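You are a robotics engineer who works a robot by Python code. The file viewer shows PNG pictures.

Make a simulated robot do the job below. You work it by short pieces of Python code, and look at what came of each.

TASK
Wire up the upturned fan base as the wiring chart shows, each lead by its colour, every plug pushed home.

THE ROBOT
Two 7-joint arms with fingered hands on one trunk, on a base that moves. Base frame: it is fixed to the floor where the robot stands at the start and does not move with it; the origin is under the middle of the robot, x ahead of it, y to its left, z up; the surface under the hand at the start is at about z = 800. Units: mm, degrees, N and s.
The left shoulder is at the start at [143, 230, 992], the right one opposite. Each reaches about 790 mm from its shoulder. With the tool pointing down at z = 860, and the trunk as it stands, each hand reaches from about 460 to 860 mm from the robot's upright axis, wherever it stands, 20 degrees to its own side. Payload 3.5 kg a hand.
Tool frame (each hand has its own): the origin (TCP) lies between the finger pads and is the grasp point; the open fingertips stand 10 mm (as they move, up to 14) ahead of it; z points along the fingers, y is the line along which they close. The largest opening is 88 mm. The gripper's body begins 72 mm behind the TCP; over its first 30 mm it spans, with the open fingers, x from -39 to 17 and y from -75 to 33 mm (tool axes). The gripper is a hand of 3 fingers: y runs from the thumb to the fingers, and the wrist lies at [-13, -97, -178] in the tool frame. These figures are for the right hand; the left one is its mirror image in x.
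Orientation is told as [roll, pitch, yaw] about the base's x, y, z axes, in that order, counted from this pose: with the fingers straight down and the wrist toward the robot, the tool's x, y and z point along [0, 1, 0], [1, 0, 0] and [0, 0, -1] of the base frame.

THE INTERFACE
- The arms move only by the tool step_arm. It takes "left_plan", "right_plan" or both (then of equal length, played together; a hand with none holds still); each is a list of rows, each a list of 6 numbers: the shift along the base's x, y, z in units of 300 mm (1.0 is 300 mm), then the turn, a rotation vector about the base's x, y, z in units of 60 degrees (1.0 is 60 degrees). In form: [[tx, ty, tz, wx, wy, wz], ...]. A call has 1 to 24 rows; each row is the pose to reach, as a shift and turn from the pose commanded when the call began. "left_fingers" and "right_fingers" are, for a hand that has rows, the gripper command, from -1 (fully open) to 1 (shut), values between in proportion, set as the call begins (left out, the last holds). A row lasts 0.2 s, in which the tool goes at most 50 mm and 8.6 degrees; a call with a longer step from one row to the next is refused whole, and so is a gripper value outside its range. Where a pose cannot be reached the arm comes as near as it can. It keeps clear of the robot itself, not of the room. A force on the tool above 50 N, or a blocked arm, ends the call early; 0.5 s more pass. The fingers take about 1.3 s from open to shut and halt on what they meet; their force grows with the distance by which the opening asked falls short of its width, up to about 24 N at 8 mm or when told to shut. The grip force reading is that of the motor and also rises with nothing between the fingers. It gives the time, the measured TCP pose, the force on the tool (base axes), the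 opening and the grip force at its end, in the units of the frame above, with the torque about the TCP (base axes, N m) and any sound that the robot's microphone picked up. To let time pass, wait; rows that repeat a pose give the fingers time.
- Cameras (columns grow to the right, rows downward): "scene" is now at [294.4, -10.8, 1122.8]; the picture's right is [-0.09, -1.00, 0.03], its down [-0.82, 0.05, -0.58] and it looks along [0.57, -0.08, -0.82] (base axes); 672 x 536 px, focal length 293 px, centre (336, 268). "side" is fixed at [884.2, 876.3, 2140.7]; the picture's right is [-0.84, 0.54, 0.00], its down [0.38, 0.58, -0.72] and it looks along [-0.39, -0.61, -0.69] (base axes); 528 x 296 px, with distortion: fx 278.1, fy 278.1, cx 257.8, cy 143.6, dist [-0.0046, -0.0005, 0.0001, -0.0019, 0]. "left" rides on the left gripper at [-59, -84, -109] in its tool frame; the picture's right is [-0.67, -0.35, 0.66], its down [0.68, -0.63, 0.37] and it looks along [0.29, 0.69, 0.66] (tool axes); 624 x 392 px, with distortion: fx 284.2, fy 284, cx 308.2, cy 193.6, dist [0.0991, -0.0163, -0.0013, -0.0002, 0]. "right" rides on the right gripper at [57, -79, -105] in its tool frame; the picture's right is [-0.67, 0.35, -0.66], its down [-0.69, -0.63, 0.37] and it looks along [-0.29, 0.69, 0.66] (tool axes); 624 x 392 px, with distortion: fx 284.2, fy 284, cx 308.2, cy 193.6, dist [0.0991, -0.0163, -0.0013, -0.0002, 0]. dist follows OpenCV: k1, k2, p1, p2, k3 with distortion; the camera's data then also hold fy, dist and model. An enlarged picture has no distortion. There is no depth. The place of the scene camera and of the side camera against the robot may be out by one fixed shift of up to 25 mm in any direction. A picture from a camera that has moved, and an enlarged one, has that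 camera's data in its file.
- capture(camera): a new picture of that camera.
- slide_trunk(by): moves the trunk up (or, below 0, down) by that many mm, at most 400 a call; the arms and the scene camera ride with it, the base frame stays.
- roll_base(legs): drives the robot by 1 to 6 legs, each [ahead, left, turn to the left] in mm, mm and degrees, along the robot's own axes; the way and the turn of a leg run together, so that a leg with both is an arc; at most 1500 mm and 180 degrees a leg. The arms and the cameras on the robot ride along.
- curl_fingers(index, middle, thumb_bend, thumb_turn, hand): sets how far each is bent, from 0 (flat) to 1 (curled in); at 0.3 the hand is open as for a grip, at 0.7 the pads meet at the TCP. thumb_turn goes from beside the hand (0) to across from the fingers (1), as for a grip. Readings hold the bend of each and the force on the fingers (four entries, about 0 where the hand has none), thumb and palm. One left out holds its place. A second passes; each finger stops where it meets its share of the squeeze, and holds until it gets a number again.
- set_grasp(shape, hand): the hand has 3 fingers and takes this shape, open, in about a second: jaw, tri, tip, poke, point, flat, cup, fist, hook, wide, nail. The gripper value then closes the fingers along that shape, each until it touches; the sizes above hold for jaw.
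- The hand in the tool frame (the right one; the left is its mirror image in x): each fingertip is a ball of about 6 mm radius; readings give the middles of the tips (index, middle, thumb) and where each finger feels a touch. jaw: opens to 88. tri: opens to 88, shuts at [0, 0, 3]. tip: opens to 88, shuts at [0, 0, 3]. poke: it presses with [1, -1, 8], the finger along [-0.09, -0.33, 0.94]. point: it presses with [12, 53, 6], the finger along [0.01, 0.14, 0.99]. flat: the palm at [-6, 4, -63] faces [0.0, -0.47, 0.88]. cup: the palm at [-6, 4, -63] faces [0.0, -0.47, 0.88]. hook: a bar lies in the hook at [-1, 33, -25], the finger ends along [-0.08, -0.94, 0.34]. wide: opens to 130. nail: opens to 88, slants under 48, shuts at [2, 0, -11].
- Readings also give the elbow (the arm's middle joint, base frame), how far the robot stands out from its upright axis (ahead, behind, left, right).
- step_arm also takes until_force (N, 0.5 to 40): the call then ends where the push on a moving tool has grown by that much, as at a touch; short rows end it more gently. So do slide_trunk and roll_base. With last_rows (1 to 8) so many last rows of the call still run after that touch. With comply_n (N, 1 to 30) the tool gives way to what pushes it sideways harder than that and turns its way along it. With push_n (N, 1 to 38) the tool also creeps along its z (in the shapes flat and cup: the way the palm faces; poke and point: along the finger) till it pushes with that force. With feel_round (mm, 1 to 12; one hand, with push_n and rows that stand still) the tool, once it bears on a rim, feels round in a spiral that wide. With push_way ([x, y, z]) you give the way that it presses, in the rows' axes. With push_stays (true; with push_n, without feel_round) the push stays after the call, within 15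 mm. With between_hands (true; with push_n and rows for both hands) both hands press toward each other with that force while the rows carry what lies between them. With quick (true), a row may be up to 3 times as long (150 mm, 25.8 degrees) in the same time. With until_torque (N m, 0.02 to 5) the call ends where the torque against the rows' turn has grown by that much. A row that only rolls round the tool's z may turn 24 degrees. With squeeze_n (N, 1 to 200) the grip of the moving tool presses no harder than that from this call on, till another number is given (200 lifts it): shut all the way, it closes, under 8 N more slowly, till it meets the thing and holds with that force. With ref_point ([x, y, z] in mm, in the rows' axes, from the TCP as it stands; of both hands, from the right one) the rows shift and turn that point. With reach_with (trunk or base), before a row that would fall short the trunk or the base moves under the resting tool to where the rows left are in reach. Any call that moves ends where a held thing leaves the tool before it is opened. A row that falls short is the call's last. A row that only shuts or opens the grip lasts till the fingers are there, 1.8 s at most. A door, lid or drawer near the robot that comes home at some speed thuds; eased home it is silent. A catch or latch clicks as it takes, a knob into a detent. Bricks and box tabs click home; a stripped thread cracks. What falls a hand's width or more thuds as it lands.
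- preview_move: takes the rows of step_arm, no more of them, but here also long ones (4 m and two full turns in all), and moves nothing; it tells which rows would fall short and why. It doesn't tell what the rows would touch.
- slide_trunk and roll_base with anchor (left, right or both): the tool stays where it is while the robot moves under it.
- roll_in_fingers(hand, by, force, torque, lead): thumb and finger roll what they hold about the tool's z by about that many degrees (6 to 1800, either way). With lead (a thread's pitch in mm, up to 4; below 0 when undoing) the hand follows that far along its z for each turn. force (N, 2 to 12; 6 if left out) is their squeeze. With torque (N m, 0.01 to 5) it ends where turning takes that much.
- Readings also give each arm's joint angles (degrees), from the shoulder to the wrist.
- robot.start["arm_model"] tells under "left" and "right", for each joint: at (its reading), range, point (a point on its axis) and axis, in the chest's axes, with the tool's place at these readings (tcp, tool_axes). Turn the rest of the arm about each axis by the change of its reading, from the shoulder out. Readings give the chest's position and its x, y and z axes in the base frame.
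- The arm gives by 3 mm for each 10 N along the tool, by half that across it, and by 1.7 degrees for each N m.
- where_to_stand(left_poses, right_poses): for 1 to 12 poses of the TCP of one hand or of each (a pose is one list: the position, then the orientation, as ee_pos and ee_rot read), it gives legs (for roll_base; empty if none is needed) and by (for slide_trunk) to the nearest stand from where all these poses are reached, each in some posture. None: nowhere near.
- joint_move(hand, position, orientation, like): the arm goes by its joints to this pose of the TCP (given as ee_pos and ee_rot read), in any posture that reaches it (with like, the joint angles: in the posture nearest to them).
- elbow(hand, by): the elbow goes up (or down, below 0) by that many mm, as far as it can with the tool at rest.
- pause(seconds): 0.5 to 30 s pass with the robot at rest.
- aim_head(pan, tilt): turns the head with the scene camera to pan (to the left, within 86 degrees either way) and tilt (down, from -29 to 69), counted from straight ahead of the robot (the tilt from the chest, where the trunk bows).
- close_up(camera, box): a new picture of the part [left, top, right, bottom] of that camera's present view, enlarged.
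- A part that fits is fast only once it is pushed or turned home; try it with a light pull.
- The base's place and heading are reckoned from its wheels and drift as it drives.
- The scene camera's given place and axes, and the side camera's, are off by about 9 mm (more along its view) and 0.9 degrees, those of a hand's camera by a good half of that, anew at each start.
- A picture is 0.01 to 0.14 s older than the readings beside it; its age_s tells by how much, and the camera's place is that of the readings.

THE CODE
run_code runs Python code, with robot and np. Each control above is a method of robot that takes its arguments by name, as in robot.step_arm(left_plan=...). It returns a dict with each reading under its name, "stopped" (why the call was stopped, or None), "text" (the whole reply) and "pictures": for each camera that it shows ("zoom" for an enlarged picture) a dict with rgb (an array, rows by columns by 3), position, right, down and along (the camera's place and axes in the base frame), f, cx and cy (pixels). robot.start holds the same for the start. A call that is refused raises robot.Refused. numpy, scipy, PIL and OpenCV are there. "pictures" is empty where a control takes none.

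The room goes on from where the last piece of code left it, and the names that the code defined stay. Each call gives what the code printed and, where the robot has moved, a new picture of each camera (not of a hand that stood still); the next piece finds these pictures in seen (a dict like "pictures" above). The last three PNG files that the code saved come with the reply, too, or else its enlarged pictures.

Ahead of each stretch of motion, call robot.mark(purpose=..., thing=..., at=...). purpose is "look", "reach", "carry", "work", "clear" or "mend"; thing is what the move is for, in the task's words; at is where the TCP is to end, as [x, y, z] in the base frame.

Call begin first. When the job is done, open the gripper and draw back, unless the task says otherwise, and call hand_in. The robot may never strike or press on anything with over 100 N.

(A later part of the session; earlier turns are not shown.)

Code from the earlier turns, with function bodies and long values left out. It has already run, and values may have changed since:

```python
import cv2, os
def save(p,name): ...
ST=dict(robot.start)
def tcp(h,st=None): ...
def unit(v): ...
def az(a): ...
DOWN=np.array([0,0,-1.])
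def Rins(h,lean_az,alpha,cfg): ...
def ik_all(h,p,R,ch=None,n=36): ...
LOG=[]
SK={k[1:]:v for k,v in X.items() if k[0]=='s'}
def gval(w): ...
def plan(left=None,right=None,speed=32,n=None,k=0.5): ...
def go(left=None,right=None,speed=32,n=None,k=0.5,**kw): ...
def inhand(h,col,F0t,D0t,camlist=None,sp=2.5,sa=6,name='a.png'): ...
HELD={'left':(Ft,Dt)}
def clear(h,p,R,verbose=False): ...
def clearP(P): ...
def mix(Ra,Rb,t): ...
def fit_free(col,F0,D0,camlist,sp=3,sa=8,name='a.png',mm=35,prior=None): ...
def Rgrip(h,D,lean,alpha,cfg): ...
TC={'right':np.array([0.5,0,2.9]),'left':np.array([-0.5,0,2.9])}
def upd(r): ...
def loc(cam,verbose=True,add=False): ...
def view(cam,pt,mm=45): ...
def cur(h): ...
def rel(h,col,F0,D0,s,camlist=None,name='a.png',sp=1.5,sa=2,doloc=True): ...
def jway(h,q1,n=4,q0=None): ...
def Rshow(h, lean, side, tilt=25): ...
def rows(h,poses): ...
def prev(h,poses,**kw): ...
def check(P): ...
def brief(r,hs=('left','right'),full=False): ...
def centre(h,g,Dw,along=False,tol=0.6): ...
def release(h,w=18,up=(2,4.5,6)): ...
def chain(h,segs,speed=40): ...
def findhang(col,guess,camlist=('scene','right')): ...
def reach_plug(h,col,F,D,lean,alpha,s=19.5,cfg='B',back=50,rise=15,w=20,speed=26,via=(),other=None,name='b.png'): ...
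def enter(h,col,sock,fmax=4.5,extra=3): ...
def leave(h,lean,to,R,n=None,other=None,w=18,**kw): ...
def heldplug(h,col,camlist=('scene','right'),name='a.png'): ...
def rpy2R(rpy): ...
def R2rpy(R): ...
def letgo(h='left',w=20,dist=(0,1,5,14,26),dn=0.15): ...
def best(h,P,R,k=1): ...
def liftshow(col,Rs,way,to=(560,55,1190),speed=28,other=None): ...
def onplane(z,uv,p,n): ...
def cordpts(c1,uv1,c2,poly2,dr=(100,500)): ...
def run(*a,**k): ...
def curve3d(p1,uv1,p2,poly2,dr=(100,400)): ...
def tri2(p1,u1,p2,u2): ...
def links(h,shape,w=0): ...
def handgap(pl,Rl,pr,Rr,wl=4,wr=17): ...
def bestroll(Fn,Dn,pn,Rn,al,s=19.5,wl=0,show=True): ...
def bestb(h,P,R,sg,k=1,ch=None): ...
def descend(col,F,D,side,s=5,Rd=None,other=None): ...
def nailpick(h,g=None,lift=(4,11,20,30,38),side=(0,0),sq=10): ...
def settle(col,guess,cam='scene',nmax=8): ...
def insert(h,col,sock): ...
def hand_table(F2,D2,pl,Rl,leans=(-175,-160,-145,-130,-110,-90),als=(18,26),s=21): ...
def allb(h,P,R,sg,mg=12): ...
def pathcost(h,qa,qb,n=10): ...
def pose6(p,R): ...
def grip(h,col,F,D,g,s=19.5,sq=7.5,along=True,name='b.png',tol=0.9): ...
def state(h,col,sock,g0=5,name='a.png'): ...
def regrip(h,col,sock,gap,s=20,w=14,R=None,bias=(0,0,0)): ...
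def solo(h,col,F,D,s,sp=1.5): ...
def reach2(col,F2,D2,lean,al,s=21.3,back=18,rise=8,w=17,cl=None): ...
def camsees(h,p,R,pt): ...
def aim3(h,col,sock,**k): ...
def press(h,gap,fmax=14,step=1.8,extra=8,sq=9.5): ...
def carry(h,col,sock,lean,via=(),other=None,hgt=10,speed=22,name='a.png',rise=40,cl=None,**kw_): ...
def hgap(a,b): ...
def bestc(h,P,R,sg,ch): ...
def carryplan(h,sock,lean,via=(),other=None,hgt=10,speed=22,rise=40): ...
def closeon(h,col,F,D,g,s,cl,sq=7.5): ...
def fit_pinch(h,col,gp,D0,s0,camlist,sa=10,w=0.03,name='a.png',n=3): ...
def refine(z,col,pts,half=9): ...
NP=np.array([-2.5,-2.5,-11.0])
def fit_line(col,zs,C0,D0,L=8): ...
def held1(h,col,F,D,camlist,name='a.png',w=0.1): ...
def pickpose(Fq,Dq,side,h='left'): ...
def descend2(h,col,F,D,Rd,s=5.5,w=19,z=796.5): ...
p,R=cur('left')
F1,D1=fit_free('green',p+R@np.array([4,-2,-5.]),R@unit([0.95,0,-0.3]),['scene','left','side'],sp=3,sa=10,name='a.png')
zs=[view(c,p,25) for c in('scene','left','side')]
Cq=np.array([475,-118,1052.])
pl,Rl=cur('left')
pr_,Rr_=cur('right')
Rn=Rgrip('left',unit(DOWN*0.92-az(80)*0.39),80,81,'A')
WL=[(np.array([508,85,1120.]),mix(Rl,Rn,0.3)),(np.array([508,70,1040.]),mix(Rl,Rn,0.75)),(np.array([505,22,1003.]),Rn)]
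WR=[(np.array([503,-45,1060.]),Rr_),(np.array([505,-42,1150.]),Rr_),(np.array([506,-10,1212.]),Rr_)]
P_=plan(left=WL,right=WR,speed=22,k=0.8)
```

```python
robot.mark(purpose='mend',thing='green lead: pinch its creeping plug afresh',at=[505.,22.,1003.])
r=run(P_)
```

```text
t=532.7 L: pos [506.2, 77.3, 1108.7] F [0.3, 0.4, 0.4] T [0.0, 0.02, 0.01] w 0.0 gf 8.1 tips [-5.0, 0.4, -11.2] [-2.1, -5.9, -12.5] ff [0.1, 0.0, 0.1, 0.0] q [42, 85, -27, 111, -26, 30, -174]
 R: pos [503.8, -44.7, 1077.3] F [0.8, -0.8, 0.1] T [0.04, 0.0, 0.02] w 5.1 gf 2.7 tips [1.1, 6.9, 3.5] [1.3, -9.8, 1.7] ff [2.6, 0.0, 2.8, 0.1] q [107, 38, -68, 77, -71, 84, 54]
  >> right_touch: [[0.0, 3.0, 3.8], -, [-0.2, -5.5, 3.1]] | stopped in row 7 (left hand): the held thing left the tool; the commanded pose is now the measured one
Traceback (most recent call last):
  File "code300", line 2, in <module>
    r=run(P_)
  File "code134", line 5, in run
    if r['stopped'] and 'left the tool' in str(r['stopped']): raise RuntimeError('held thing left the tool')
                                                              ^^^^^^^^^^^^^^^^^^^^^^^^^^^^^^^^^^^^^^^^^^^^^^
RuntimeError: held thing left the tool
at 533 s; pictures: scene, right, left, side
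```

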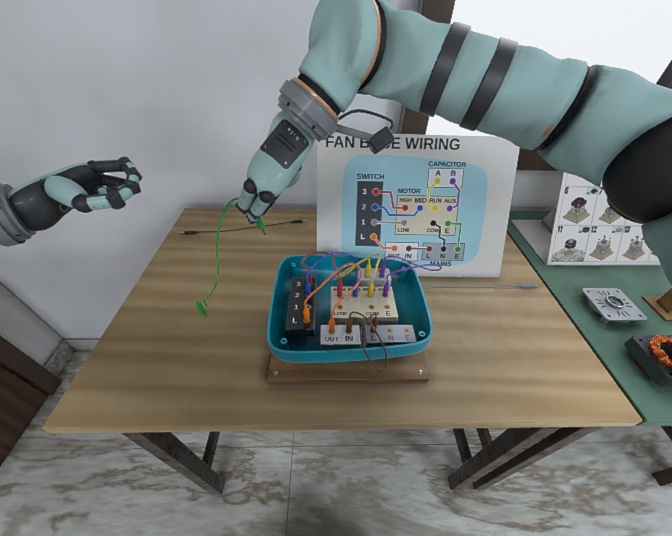

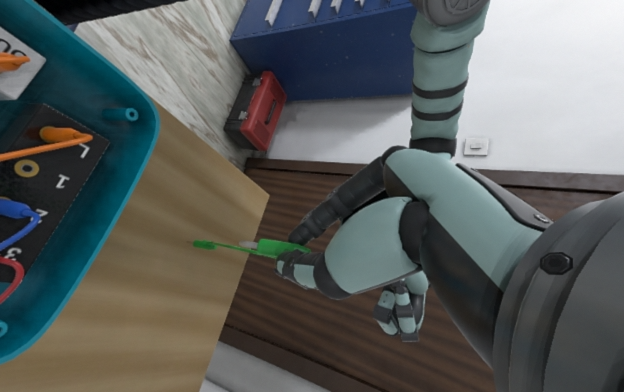

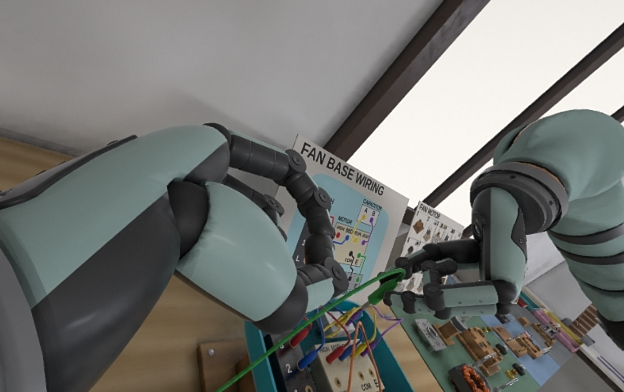

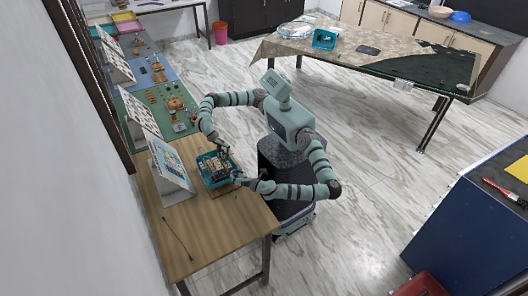

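```python
HELD.pop('left',None)
upd(robot.pause(seconds=0.5)); brief(LOG[-1],['right'])
p,R=cur('right'); F,D=held1('right','green',p+R@HELD['right'][0],R@HELD['right'][1],['right','scene','left'])
```

```text
t=537.4 R: pos [504.4, -42.6, 1075.7] F [1.1, -0.3, 0.2] T [0.01, -0.01, -0.02] w 5.1 gf 4.0 tips [1.1, 6.9, 3.5] [1.3, -9.8, 1.7] ff [2.6, 0.0, 2.7, 0.0] q [107, 38, -68, 77, -71, 84, 54]
  >> right_mean force: [-0.06, -0.31, 0.09] | right_touch: [[0.1, 2.4, 3.7], -, [-0.4, -4.6, 2.9]]
tips mid [ 1.2  -1.45  2.6 ] axis there [-1.72 -1.98  2.6 ] s 21.6 dir [ 0.6  -0.08  0.8 ] [0.07, 0.65, 0.78] touch [[0.1, 2.4, 3.7], None, [-0.4, -4.6, 2.9]]
at 539 s; pictures: scene, side, a.png
```

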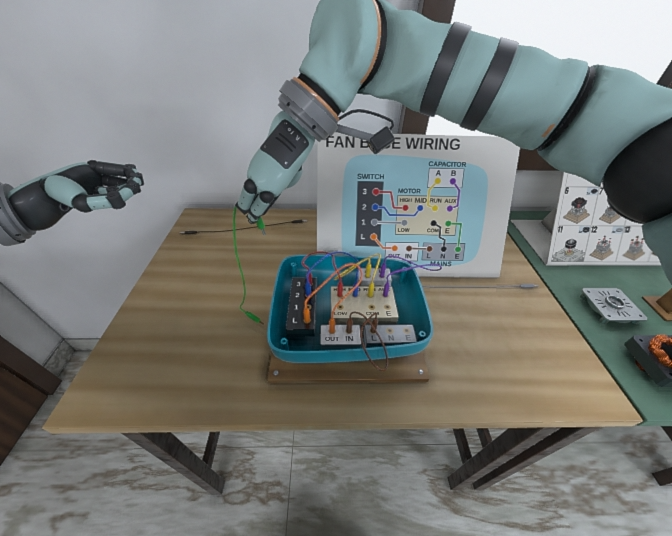

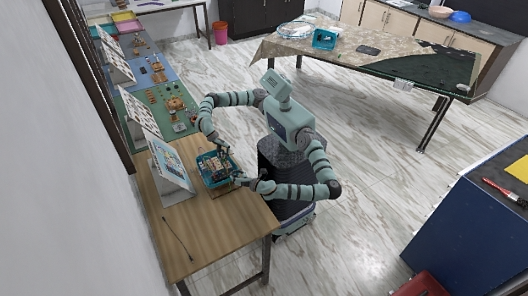

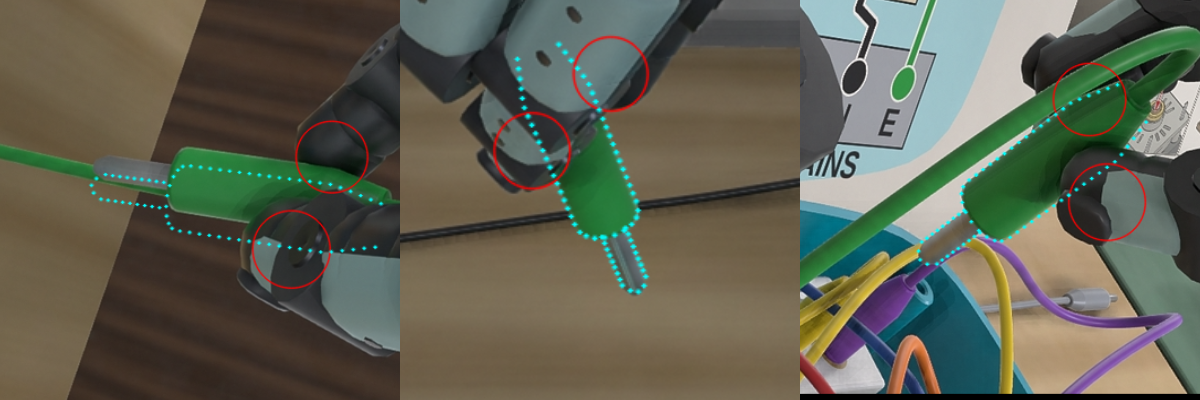

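```python
pr_,Rr_=cur('right')
Rn=Rgrip('left',unit(DOWN*0.87-az(84)*0.5),80,78,'A'); Pn=np.array([515,55,985.]); so=bestb('left',Pn,Rn,-1,k=3); print(so,clear('left',Pn,Rn))
q1=so[0][0]
for w in jway('left',q1,6): print(np.round(w[0]),np.round(w[1][:,2],2),clear('left',*w))
r=go(right=[(np.array([505,-25,1140.]),Rr_),(np.array([506,-10,1212.]),Rr_)],speed=16,k=0.9)
```

```text
[([74, 71, -99, 95, -100, -69, -44], 48), ([56, 71, -74, 95, -118, -58, -39], 46), ([40, 66, -51, 95, -139, -50, -29], 25)] (62.4, 'table', 'wrist')
[ 561.   93. 1058.] [ 0.11 -0.99 -0.09] (220.9, 'table', 'wrist')
[ 601.  108. 1021.] [ 0.3  -0.95 -0.06] (181.2, 'table', 'wrist')
[ 618.  111. 1004.] [ 0.38 -0.92  0.03] (143.4, 'table', 'wrist')
[610.  99. 997.] [ 0.33 -0.93  0.15] (108.4, 'table', 'wrist')
[575.  75. 990.] [ 0.12 -0.96  0.26] (77.3, 'table', 'wrist')
[516.  53. 974.] [-0.19 -0.93  0.3 ] (51.3, 'table', 'wrist')
t=540.9 R: pos [506.9, -10.0, 1212.3] F [0.2, -0.3, 0.0] T [0.02, 0.03, 0.01] w 5.1 gf 3.2 tips [1.1, 6.9, 3.5] [1.3, -9.8, 1.7] ff [2.6, 0.0, 2.6, 0.0] q [124, 29, -68, 51, -70, 104, 45]
  >> right_touch: [[-0.1, 3.4, 3.6], -, [0.0, -5.1, 2.8]]
at 541 s; pictures: scene, right, side
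```

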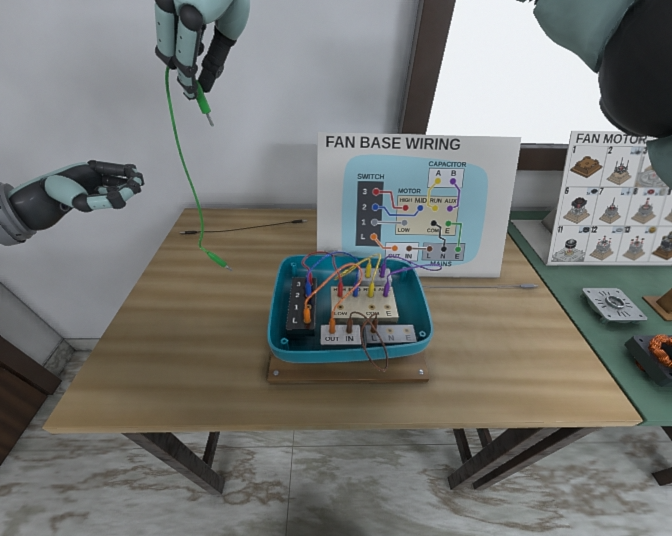

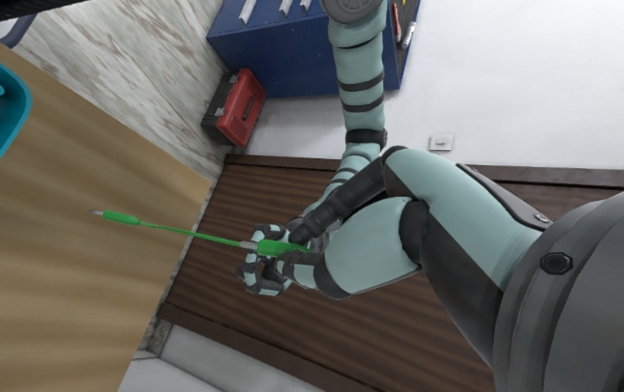

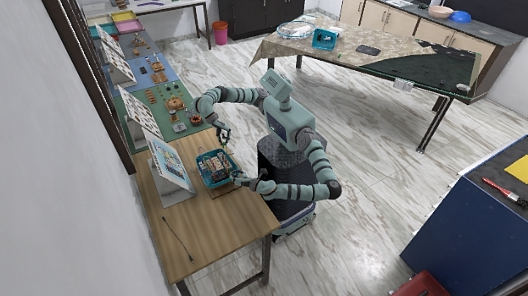

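```python
guess=np.array([505,25,995.]); print(settle('green',guess))
for c in('scene','right','left'): loc(c,False)
c0=findhang('green',guess)[0]; print(c0); D0=unit([0.1,-0.55,-0.8])
Fh,Dh=fit_free('green',c0+12*D0,D0,['scene','right','side'],sp=5,sa=12)
Fh,Dh=fit_free('green',Fh,Dh,['scene','right'],sp=1.5,sa=4,name='b.png')
```

```text
[216. 259.] [0.12 0.1 ]
True
  scene expected [218.17 263.5 ] found [216.08 258.68]
  right expected [120.66 214.14] found [118.74 217.13]
[508.56  24.91 999.5 ]
green front [508.63  18.37 987.89] dir [ 0.   -0.56 -0.83] tilt 33.9 [1.04, 0.74, 0.23]
green front [508.62  18.36 987.93] dir [ 0.   -0.56 -0.83] tilt 33.7 [1.04, 0.73]
at 541 s; pictures: a.png, b.png
```

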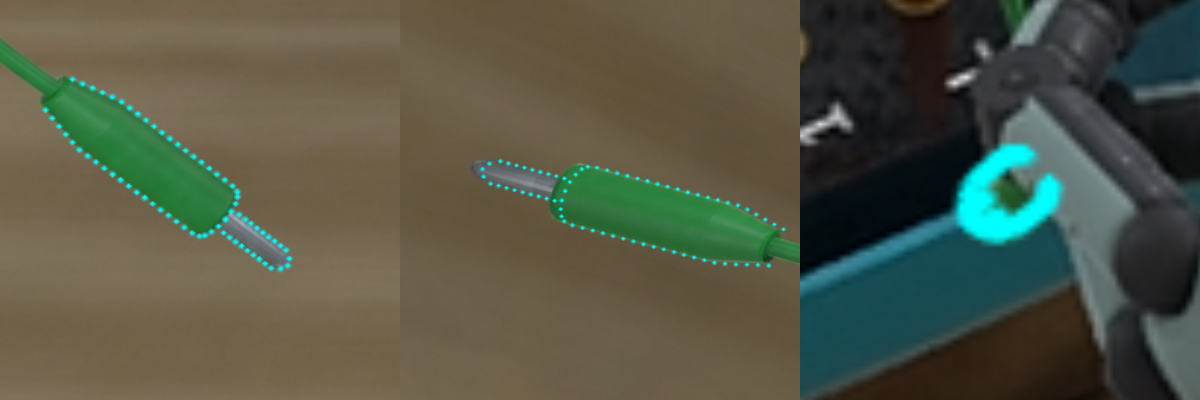

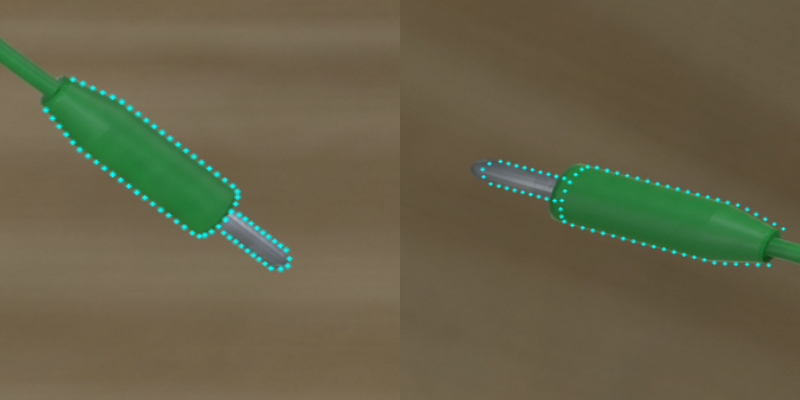

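```python
Rg=Rgrip('left',Dh,78,79,'A'); NA=np.array([-2.2,-1.0,-10.2]); Pg=Fh-6.0*Dh-Rg@NA; Pn=Pg-Rg[:,2]*48
so=bestb('left',Pn,Rg,-1,k=3); print(so,clear('left',Pn,Rg),clear('left',Pg,Rg))
assert clear('left',Pn,Rg)[0]>12
q1=so[0][0]; print([clear('left',*w)[0] for w in jway('left',q1,6)])
robot.mark(purpose='mend',thing='green lead: pinch its hanging plug',at=[float(v) for v in Pg])
r=robot.joint_move(hand='left',position=[float(v) for v in Pn],orientation=[float(v) for v in R2rpy(Rg)],like=[float(v) for v in q1]); upd(r); brief(r)
r=run(plan(left=[(Pg,Rg)],speed=10,k=0.9),lf=gval(19))
p,R=cur('left'); print('prior',R.T@(Fh-6*Dh-p))
F,D,g=rel('left','green',Fh,Dh,6,camlist=['left','scene','right'],name='c.png',sp=2,sa=2)
```

```text
[([68, 66, -93, 86, -101, -78, -38], 54), ([53, 64, -71, 86, -119, -69, -34], 45), ([82, 63, -115, 86, -84, -90, -39], 32)] (33.9, 'table', 'wrist') (51.6, 'table', 'wrist')
[216.5, 172.0, 129.0, 89.0, 53.2, 22.9]
Traceback (most recent call last):
  File "code304", line 6, in <module>
    r=robot.joint_move(hand='left',position=[float(v) for v in Pn],orientation=[float(v) for v in R2rpy(Rg)],like=[float(v) for v in q1]); upd(r); brief(r)
Refused: it found no way there; nothing moved
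at 541 s; pictures: scene, side
```

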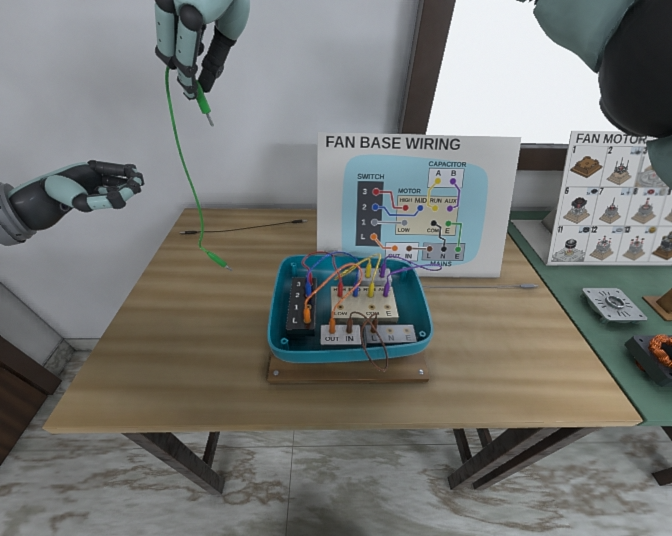

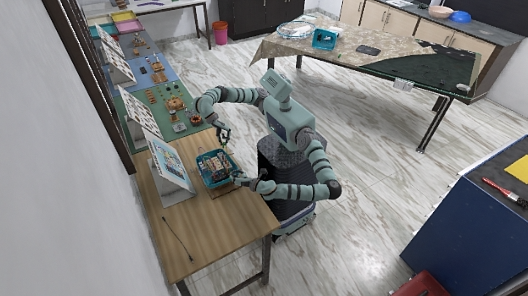

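```python
print(ST['left_joint angles'],ST['left_elbow'])
print('direct',check(plan(left=[(Pn,Rg),(Pg,Rg)],speed=20)))
Wj=jway('left',q1,5)[:-1]+[(Pn,Rg)]
print('jway',check(plan(left=Wj,speed=25)))
pl,Rl=cur('left')
for t in (0,0.15,0.3,0.5,0.75,1):
    pp=pl+(Pn-pl)*t; RR=mix(Rl,Rg,t)
    so=sorted([o for o in ik_all('left',pp,RR,None,40) if o[0][2]<5 and o[0][4]+o[0][6]<0],key=lambda o:o[0][0])
    print(t,[np.round(o[0]).astype(int).tolist() for o in so][::2][:7])
```

```text
[42.2, 84.5, -26.7, 111.2, -25.6, 30.0, -173.5] [182.9, 408.7, 1096.0]
direct left hand would fall short: row 6, 7, 8, 9, 10 (row 6: joint 7 at its end (1 is at the shoulder); short by 11.0 mm and 2.0 degrees; another posture of the arm reaches the last pose; with reach_with the robot looks for a place from which the rows are in reach)
jway every row is in reach
0 [[28, 59, 1, 111, -76, 52, -149], [30, 73, -11, 111, -51, 37, -160], [58, 92, -53, 111, -158, -30, -9], [117, 93, -121, 111, -123, -40, -33]]
0.15 [[26, 56, -1, 109, -70, 49, -157], [27, 63, -7, 109, -57, 42, -162], [56, 89, -54, 109, -149, -33, -19], [103, 90, -111, 109, -117, -44, -38]]
0.3 [[25, 47, 2, 107, -74, 55, -161], [41, 80, -39, 107, -159, -35, -13], [72, 87, -78, 107, -127, -43, -35], [110, 84, -125, 107, -102, -56, -44]]
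0.5 [[24, 36, 5, 102, -77, 61, -170], [51, 79, -58, 102, -136, -44, -31], [81, 82, -96, 102, -110, -56, -43], [108, 76, -131, 102, -90, -71, -46]]
0.75 [[34, 62, -35, 95, -159, -48, -15], [48, 71, -59, 95, -132, -54, -32], [70, 74, -90, 95, -108, -65, -41], [92, 71, -120, 95, -88, -80, -44], [107, 62, -144, 95, -68, -97, -41]]
1 [[34, 54, -37, 86, -154, -59, -16], [46, 62, -59, 86, -130, -64, -29], [62, 66, -84, 86, -108, -74, -37], [80, 64, -111, 86, -88, -88, -39], [94, 57, -134, 86, -67, -103, -36]]
at 541 s; pictures: scene, side
```

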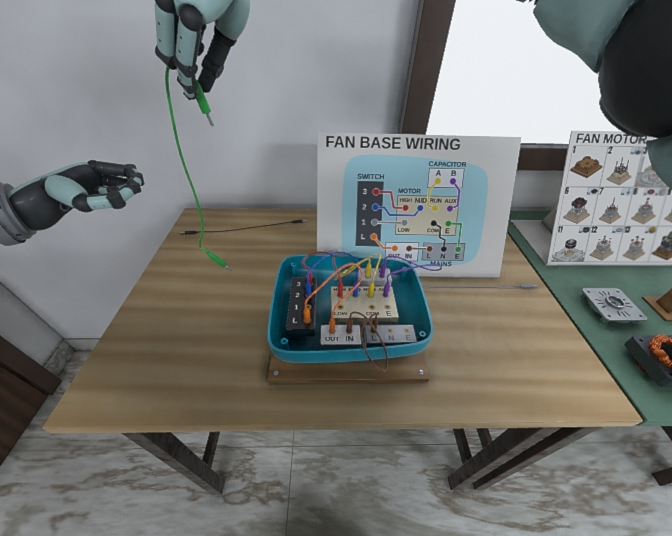

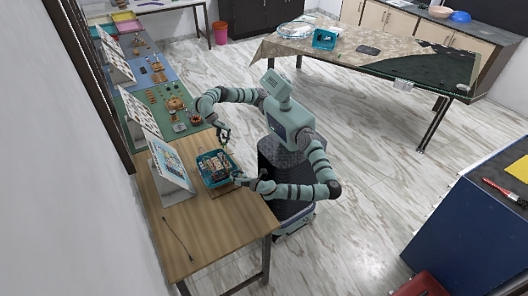

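```python
P_=plan(left=Wj,speed=25); print(len(P_['left']),clearP(P_))
r=run(P_,lf=gval(19))
print(check(plan(left=[(Pg,Rg)],speed=10,k=0.9)))
```

```text
18 {'left': (33.9, 'table', 'wrist')}
t=546.3 L: pos [522.1, 55.3, 979.0] F [-0.3, 0.3, -1.3] T [0.02, 0.02, 0.01] w 19.4 gf 0.1 tips [-2.5, 16.9, -11.2] [-1.9, -15.6, -12.2] ff [0.0, 0.1, 0.1, 0.0] q [50, 65, -62, 91, -125, -61, -34]
  >> right_touch: [[0.0, 2.5, 4.0], -, [-0.2, -5.1, 3.3]]
every row is in reach
at 546 s; pictures: scene, left, side
```

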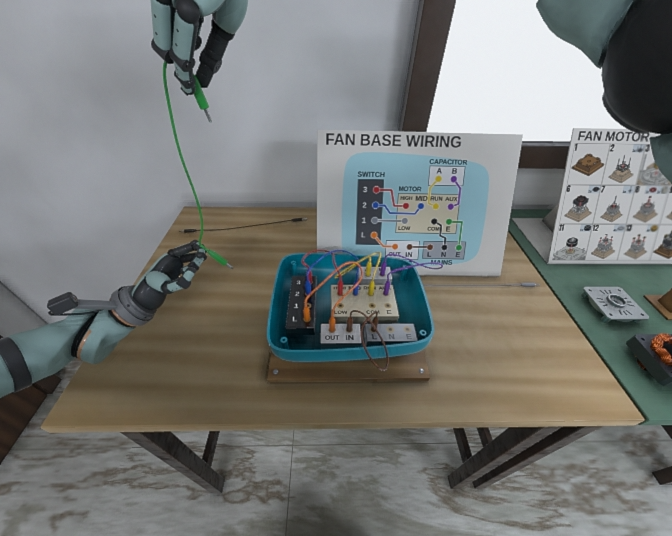

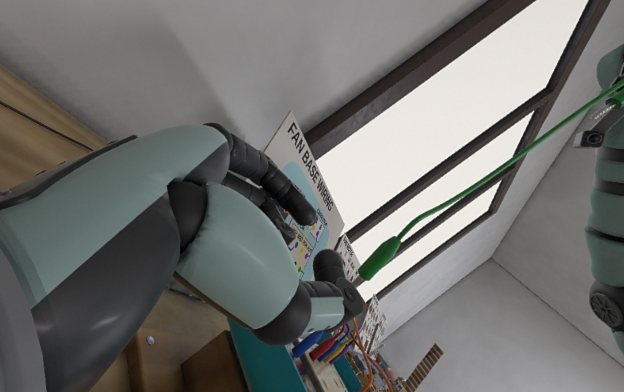

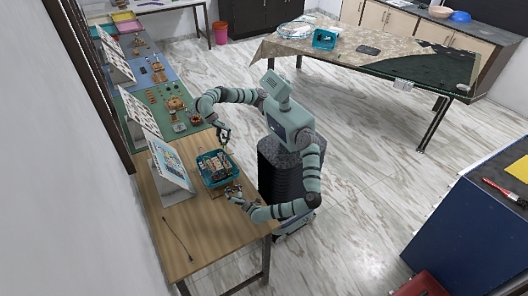

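```python
for c in('scene','right','left'): loc(c,False)
Fh,Dh=fit_free('green',Fh,Dh,['scene','left','right'],sp=2,sa=3,name='b.png')
Rg=Rgrip('left',Dh,78,79,'A'); Pg=Fh-6.0*Dh-Rg@NA
r=run(plan(left=[(Pg,Rg)],speed=10,k=0.9))
p,R=cur('left'); print('prior',R.T@(Fh-6*Dh-p))
F,D,g=rel('left','green',Fh,Dh,6,camlist=['left','scene'],name='a.png',sp=2,sa=2)
F,D,g=rel('left','green',Fh,Dh,6,camlist=['left','scene','right'],name='c.png',sp=2,sa=2)
```

```text
green front [509.15  16.17 987.41] dir [ 0.   -0.57 -0.82] tilt 34.9 [1.04, 0.1, 0.75]
t=548.0 L: pos [507.0, 7.4, 995.1] F [-0.4, 0.0, -0.2] T [-0.01, -0.01, 0.03] w 19.4 gf 0.0 tips [-2.5, 16.9, -11.2] [-1.9, -15.6, -12.2] ff [0.0, 0.0, 0.0, 0.0] q [50, 62, -61, 98, -124, -53, -43]
  >> right_touch: [[0.7, 3.3, 4.5], -, [0.2, -4.9, 2.8]]
prior [ -2.34  -0.88 -12.43]
 loc left no sockets
 loc scene 4 sockets: shift [-0.01  0.07 -0.25] turn [ 0.03  0.06 -0.  ]
grip point in tool [ -2.    -0.72 -12.7 ] dir [ 0.98 -0.    0.19] q [0.61, 1.01] world front [509.41  16.24 987.02] dir [ 0.01 -0.57 -0.82]
 loc left no sockets
 loc right no sockets
grip point in tool [ -0.42  -0.83 -12.4 ] dir [0.98 0.   0.19] q [0.81, 0.63, 1.05] world front [509.33  15.33 985.69] dir [ 0.01 -0.57 -0.82]
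at 548 s; pictures: scene, left, side, b.png, a.png, c.png
```

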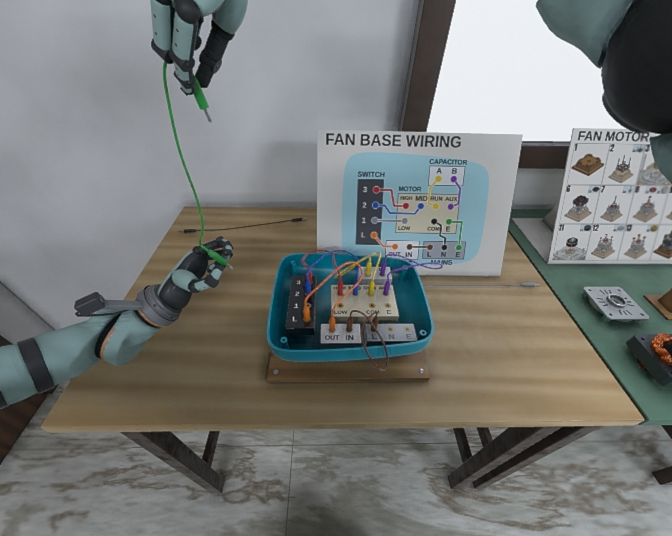

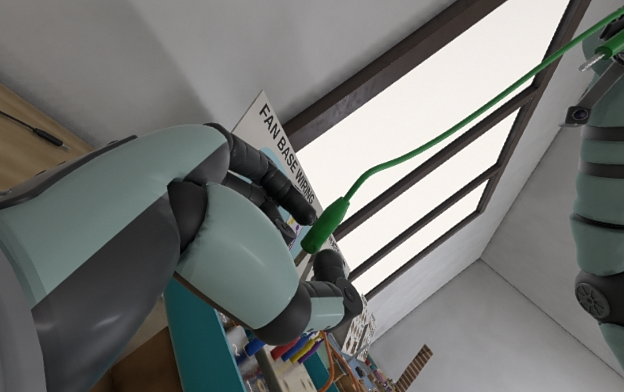

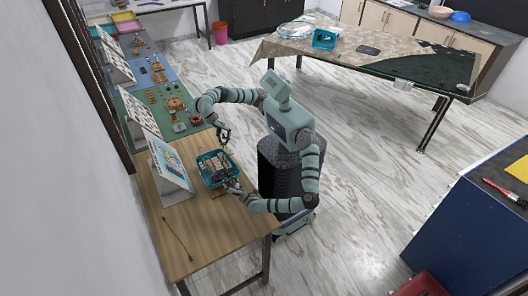

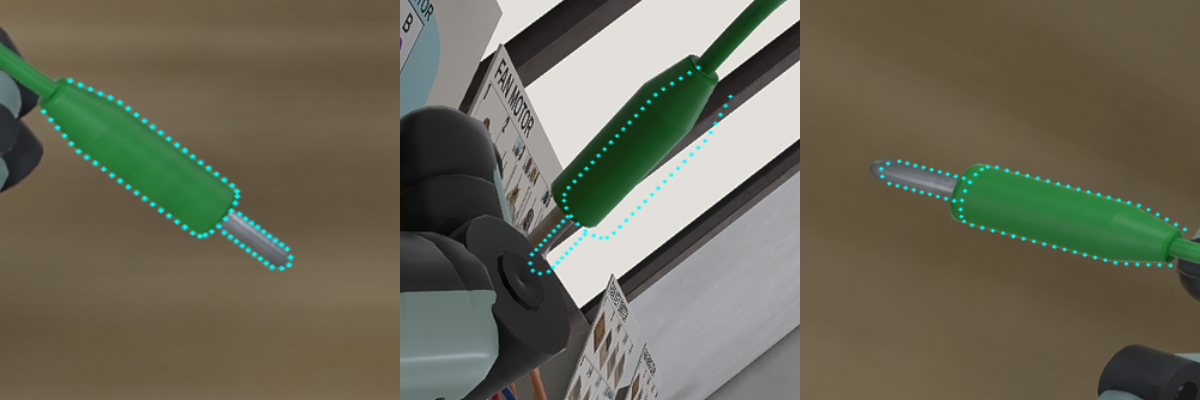

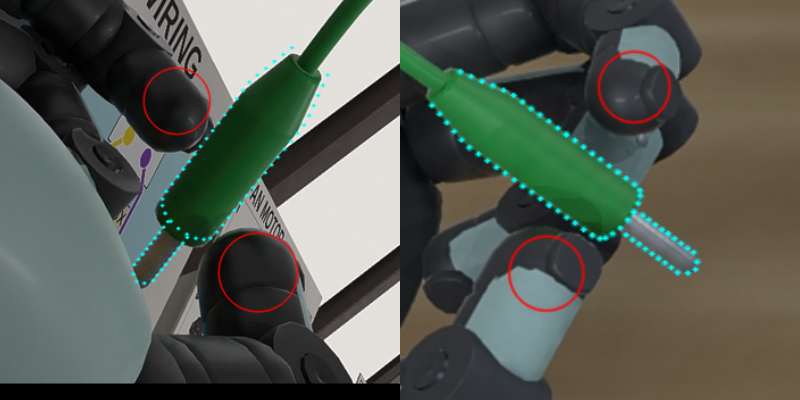

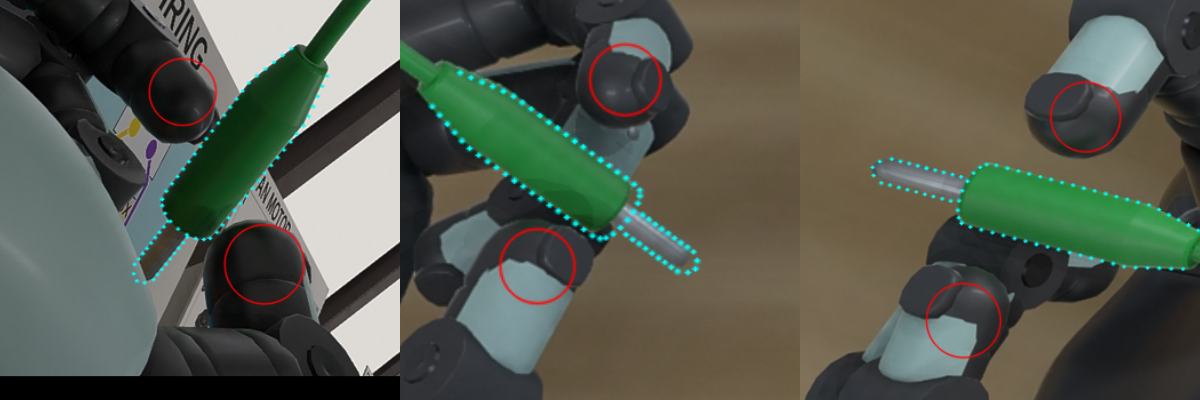

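```python
p,R=cur('left'); d=R@np.array([0.7,0,-2.5]); r=run({'left':[(p+d,R)]*2},quiet=True)
print('moved',R.T@(tcp('left')-p))
F,D,g=rel('left','green',F,D,6,camlist=['left','scene'],name='a.png',sp=2,sa=2)
F,D,g=rel('left','green',F,D,6,camlist=['left','scene','right'],name='c.png',sp=2,sa=2)
```

```text
moved [ 0.78  0.2  -3.44]
 loc left no sockets
 loc scene 4 sockets: shift [ 0.    0.07 -0.25] turn [0.03 0.06 0.  ]
grip point in tool [ -2.15  -0.39 -10.03] dir [0.98 0.   0.19] q [0.88, 1.01] world front [510.16  16.56 986.23] dir [ 0.01 -0.57 -0.82]
 loc left no sockets
 loc right no sockets
grip point in tool [ -2.18  -0.42 -10.02] dir [0.98 0.   0.19] q [0.9, 1.01, 0.08] world front [510.14  16.58 986.25] dir [ 0.01 -0.57 -0.82]
at 548 s; pictures: scene, side, a.png, c.png
```

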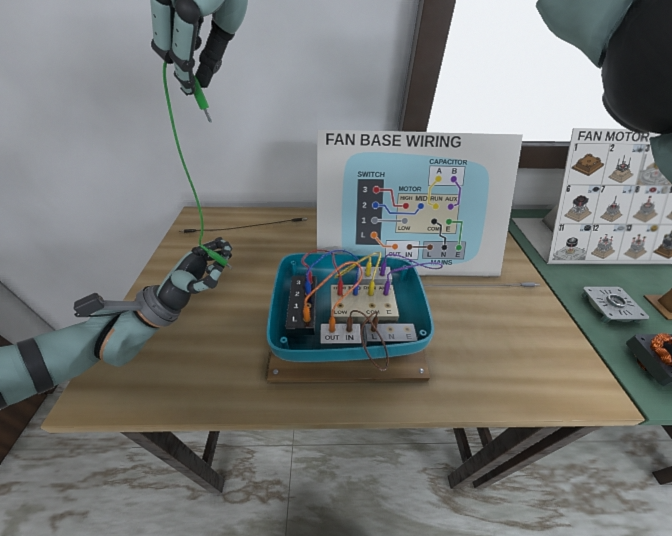

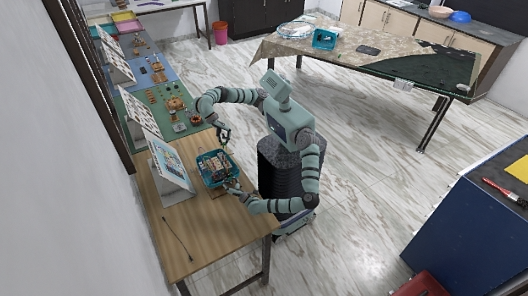

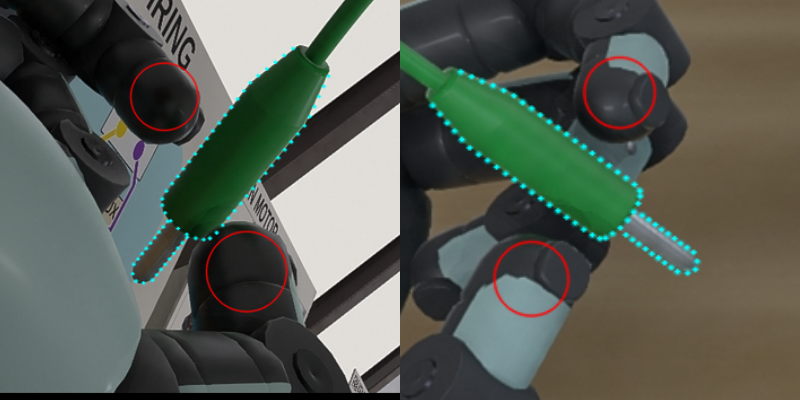

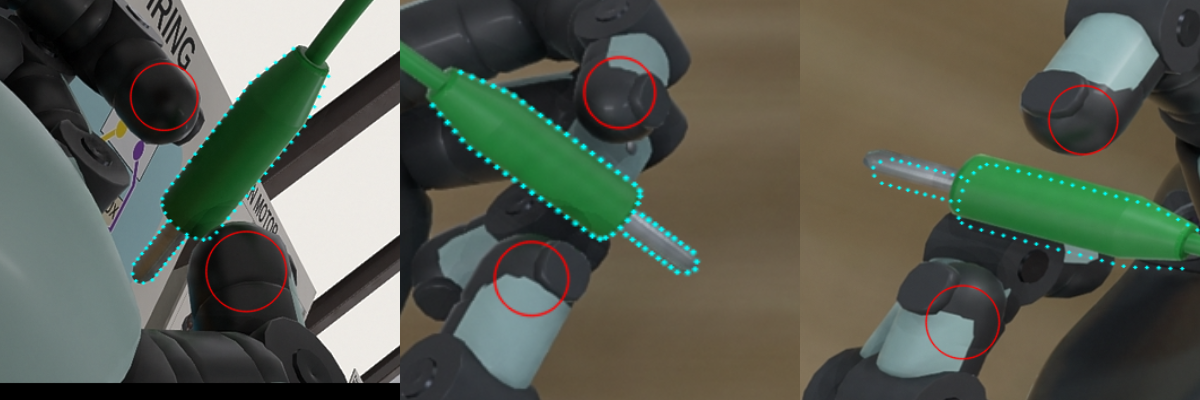

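```python
p,R=cur('left'); r=run({'left':[(p+R@np.array([0,0,0.4]),R)]*6},lf=1,squeeze_n=7.5)
def loff(h='left'):
    t=ST[h+'_touch']; tp=np.array(ST[h+'_fingertips'])[[0,2]].mean(0); tc=np.array([t[0],t[2]]).mean(0); return np.round(tc-tp,1)
print('off',loff())
p,R=cur('left'); HELD['left']=inhand('left','green',R.T@(F-p),R.T@D,camlist=['left','scene'],name='b.png')
```

```text
t=550.6 L: pos [508.0, 9.7, 992.5] F [-0.1, -0.8, -0.3] T [0.01, 0.03, 0.0] w 3.8 gf 7.2 tips [-4.5, 6.7, -9.7] [-1.8, -9.7, -12.5] ff [5.8, 0.1, 5.5, 0.0] q [50, 62, -61, 98, -124, -53, -42]
  >> left_mean force: [-0.03, -0.21, -0.11] | left_touch: [[-2.6, 3.2, -9.7], -, [-2.0, -5.4, -11.3]] | right_touch: [[-0.1, 3.0, 4.2], -, [-0.4, -4.6, 3.6]]
off [0.8 0.4 0.6]
in hand: front [ 1.22 -1.04 -7.06] dir [0.98 0.08 0.2 ] alpha 78.5 q [0.57, 0.85] | world tip [509.98   7.4  977.3 ] dir [ 0.08 -0.59 -0.8 ]
at 551 s; pictures: scene, left, side, b.png
```

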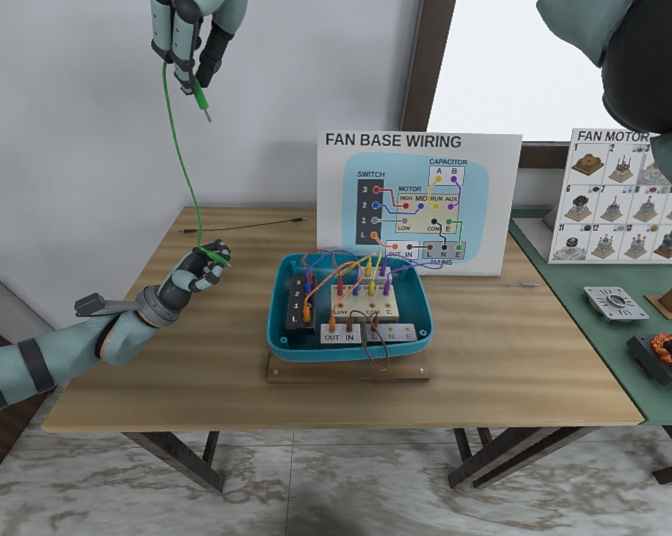

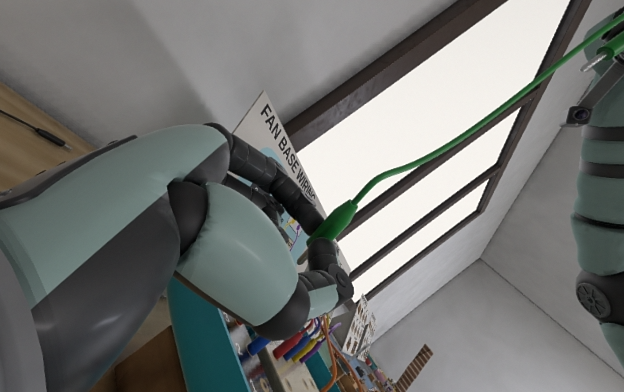

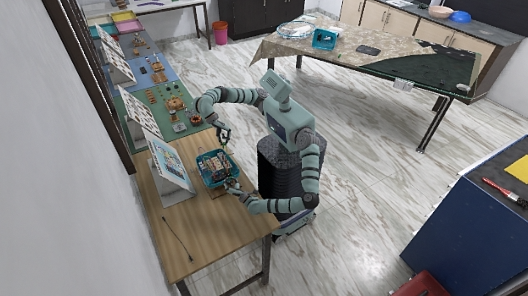

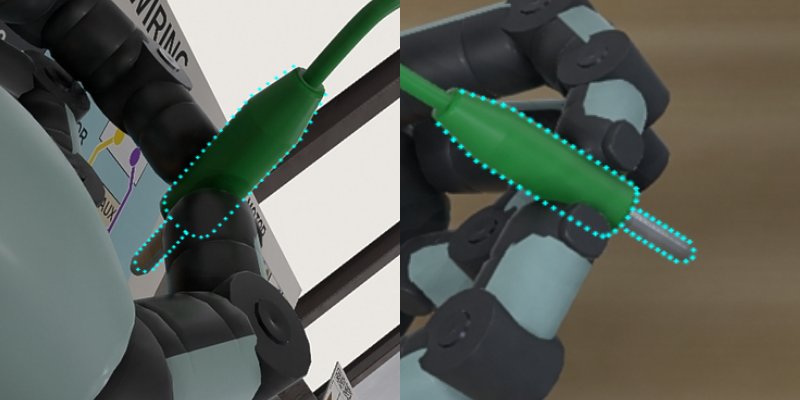

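```python
HELD['left']=(np.array([3.0,-1.2,-9.0]),unit([0.98,0.05,0.2])); Ft,Dt=HELD['left']
posL=np.array([495,-122,1030.])
for lean,tilt in ((78,-30),(78,-20),(70,-20),(70,-10),(85,-20)):
    D2=DOWN*np.cos(np.radians(tilt))+az(lean)*np.sin(np.radians(tilt)); Rl=Rgrip('left',D2,lean,79,'A')
    print(lean,tilt,bestb('left',posL,Rl,-1,k=2),clear('left',posL,Rl))
    hand_table(posL+Rl@Ft,Rl@Dt,posL,Rl,leans=(175,-175,-165,-150,-135),als=(24,))
for s in('ME','E'):
  for lean in (-105,-120,-135):
    Ri=Rins('right',lean,35,'B'); P_=SK[s]+[0,0,21]; print(s,lean,clear('right',P_,Ri),best('right',P_,Ri))
```

```text
78 -30 [([58, 53, -63, 108, -105, -25, -76], 36), ([72, 56, -81, 108, -87, -39, -79], 36)] (40.9, 'rim', 'ring')
24 [(175, 7.8, 38), (-175, 7.0, 45), (-165, 6.2, 51), (-150, 4.4, 54), (-135, 2.5, 55)]
78 -20 [([60, 56, -62, 111, -107, -14, -82], 33), ([75, 60, -81, 111, -87, -28, -87], 33)] (62.9, 'rim', 'ring')
24 [(175, 7.8, 32), (-175, 6.9, 43), (-165, 5.9, 49), (-150, 4.1, 56), (-135, 2.2, 57)]
70 -20 [([72, 58, -75, 105, -122, -27, -53], 39), ([87, 59, -95, 105, -99, -39, -62], 39)] (64.8, 'rim', 'ring')
24 [(175, 7.1, 33), (-175, 6.2, 45), (-165, 4.9, 52), (-150, 3.1, 59), (-135, 1.3, 58)]
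70 -10 [([92, 62, -96, 107, -105, -29, -64], 37), ([38, 28, -17, 107, 107, -52, 59], 37)] (74.7, 'plugs', 'finger')
24 [(175, 7.0, 32), (-175, 6.0, 39), (-165, 4.7, 45), (-150, 2.9, 52), (-135, 1.2, 60)]
85 -20 [([63, 58, -67, 116, -63, -22, -121], 28), ([79, 61, -86, 116, -61, -36, -107], 28)] (60.6, 'rim', 'ring')
24 [(175, 8.4, 30), (-175, 7.5, 42), (-165, 6.6, 47), (-150, 4.9, 53), (-135, 3.1, 59)]
ME -105 (23.9, 'plugs', 'thumb') [([76, 56, -61, 84, -81, 103, 11], 60)]
ME -120 (29.8, 'plugs', 'thumb') [([73, 62, -61, 94, -74, 84, 31], 50)]
ME -135 (28.7, 'plugs', 'finger') [([71, 67, -61, 103, -72, 66, 51], 41)]
E -105 (30.7, 'rim', 'thumb') [([71, 65, -60, 98, -77, 96, 16], 46)]
E -120 (30.4, 'rim', 'thumb') [([67, 70, -58, 107, -72, 79, 34], 37)]
E -135 (30.9, 'rim', 'thumb') [([64, 75, -57, 115, -72, 62, 54], 29)]
at 551 s; pictures: none, as the robot has not moved
```

```python
p,R=cur('right'); F,D=held1('right','green',p+R@HELD['right'][0],R@HELD['right'][1],['right','scene'],w=0.03)
lean,tilt=78,-25; D2=DOWN*np.cos(np.radians(tilt))+az(lean)*np.sin(np.radians(tilt)); Rl=Rgrip('left',D2,lean,79,'A')
pl0,Rl0=cur('left')
oth={'left':[(np.array([506,-2,1008.]),mix(Rl0,Rl,0.3)),(np.array([500,-50,1028.]),mix(Rl0,Rl,0.75)),(posL,Rl)]}
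viaR=[(497,-120,1150),(484,-222,1058)]
P_=carryplan('right','ME',-120,via=viaR,other=oth,rise=55)
```

```text
tips mid [ 1.2  -1.45  2.6 ] axis there [-2.43 -0.41  2.6 ] s 20.7 dir [ 0.61 -0.06  0.79] [0.57, 0.8] touch [[-0.1, 3.0, 4.2], None, [-0.4, -4.6, 3.6]]
[508.   8. 995.] [ 506.  -18. 1209.] gap 200 span 210
[507.   5. 998.] [ 505.  -28. 1203.] gap 192 span 202
[ 507.    2. 1003.] [ 504.  -42. 1195.] gap 182 span 192
[ 506.   -4. 1008.] [ 502.  -59. 1185.] gap 171 span 182
[ 505.  -12. 1012.] [ 501.  -79. 1174.] gap 162 span 174
[ 504.  -20. 1016.] [ 499. -100. 1161.] gap 153 span 166
[ 503.  -30. 1020.] [ 496. -122. 1145.] gap 144 span 160
[ 501.  -40. 1024.] [ 494. -145. 1128.] gap 136 span 154
[ 500.  -51. 1026.] [ 491. -166. 1108.] gap 131 span 151
[ 499.  -62. 1028.] [ 488. -188. 1089.] gap 131 span 153
[ 498.  -72. 1029.] [ 486. -209. 1070.] gap 134 span 158
[ 498.  -83. 1029.] [ 484. -223. 1047.] gap 134 span 159
[ 497.  -92. 1029.] [ 484. -228. 1023.] gap 128 span 156
[ 496. -101. 1029.] [ 484. -231. 1000.] gap 126 span 154
[ 496. -109. 1030.] [ 484. -231.  980.] gap 123 span 155
[ 495. -115. 1030.] [ 484. -231.  964.] gap 121 span 156
[ 495. -119. 1030.] [ 484. -231.  952.] gap 121 span 159
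[ 495. -122. 1030.] [ 484. -231.  946.] gap 121 span 161
{'left': (49.2, 'table', 'wrist'), 'right': (45.6, 'plugs', 'thumb')} every row is in reach
at 551 s; pictures: scene, side, a.png
```

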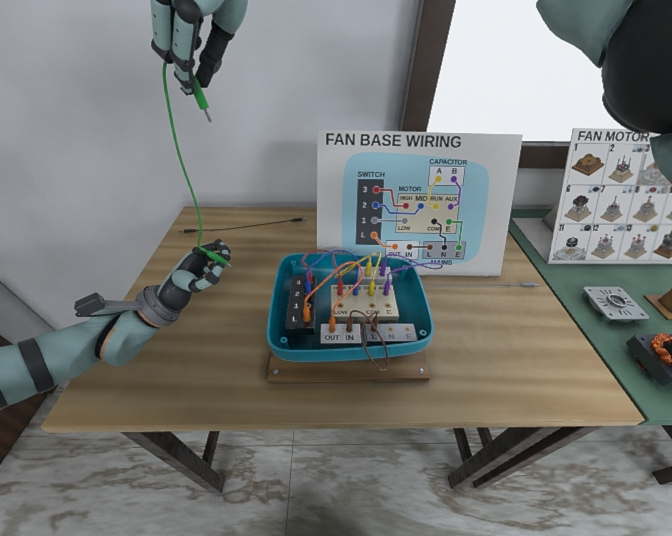

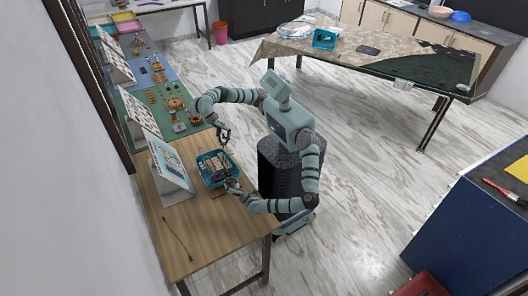

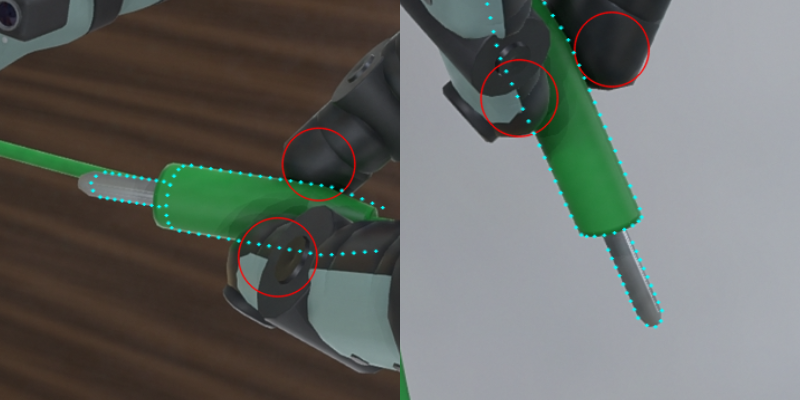

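```python
T,D=carry('right','green','ME',-120,via=viaR,other=oth,rise=55,cl=['right','scene'],hgt=11); print(loff())
```

```text
hand gap 120.4061629209864
t=555.2 L: pos [494.5, -121.1, 1030.5] F [-0.2, -0.1, -0.1] T [0.01, -0.01, 0.02] w 2.8 gf 7.4 tips [-3.4, 6.7, -10.3] [-3.1, -10.0, -11.0] ff [6.2, 0.0, 6.3, 0.0] q [52, 50, -51, 112, -121, -9, -73]
 R: pos [483.2, -230.6, 946.7] F [-0.3, -0.3, 0.3] T [0.03, 0.02, 0.0] w 3.8 gf 3.4 tips [1.1, 6.9, 3.5] [1.3, -9.8, 3.1] ff [2.9, 0.1, 2.9, 0.1] q [77, 66, -63, 96, -64, 82, 30]
  >> left_touch: [[-2.0, 2.2, -8.2], -, [-2.1, -6.5, -9.4]] | right_touch: [[0.1, 3.3, 4.4], -, [0.0, -4.9, 2.8]]
 loc right 3 sockets: shift [0.48 0.14 0.2 ] turn [ 0.01 -0.02  0.  ]
 loc scene 3 sockets: shift [ 0.    0.07 -0.26] turn [0.03 0.06 0.01]
tip - socket [0.76 4.06 9.24] dir [ 0.04  0.12 -0.99] tilt 7.3 q [0.79, 0.46] in hand [10.58 -1.24 21.56] [ 0.51 -0.04  0.86]
[ 1.2 -0.5  1.8]
at 555 s; pictures: scene, right, left, side, a.png
```

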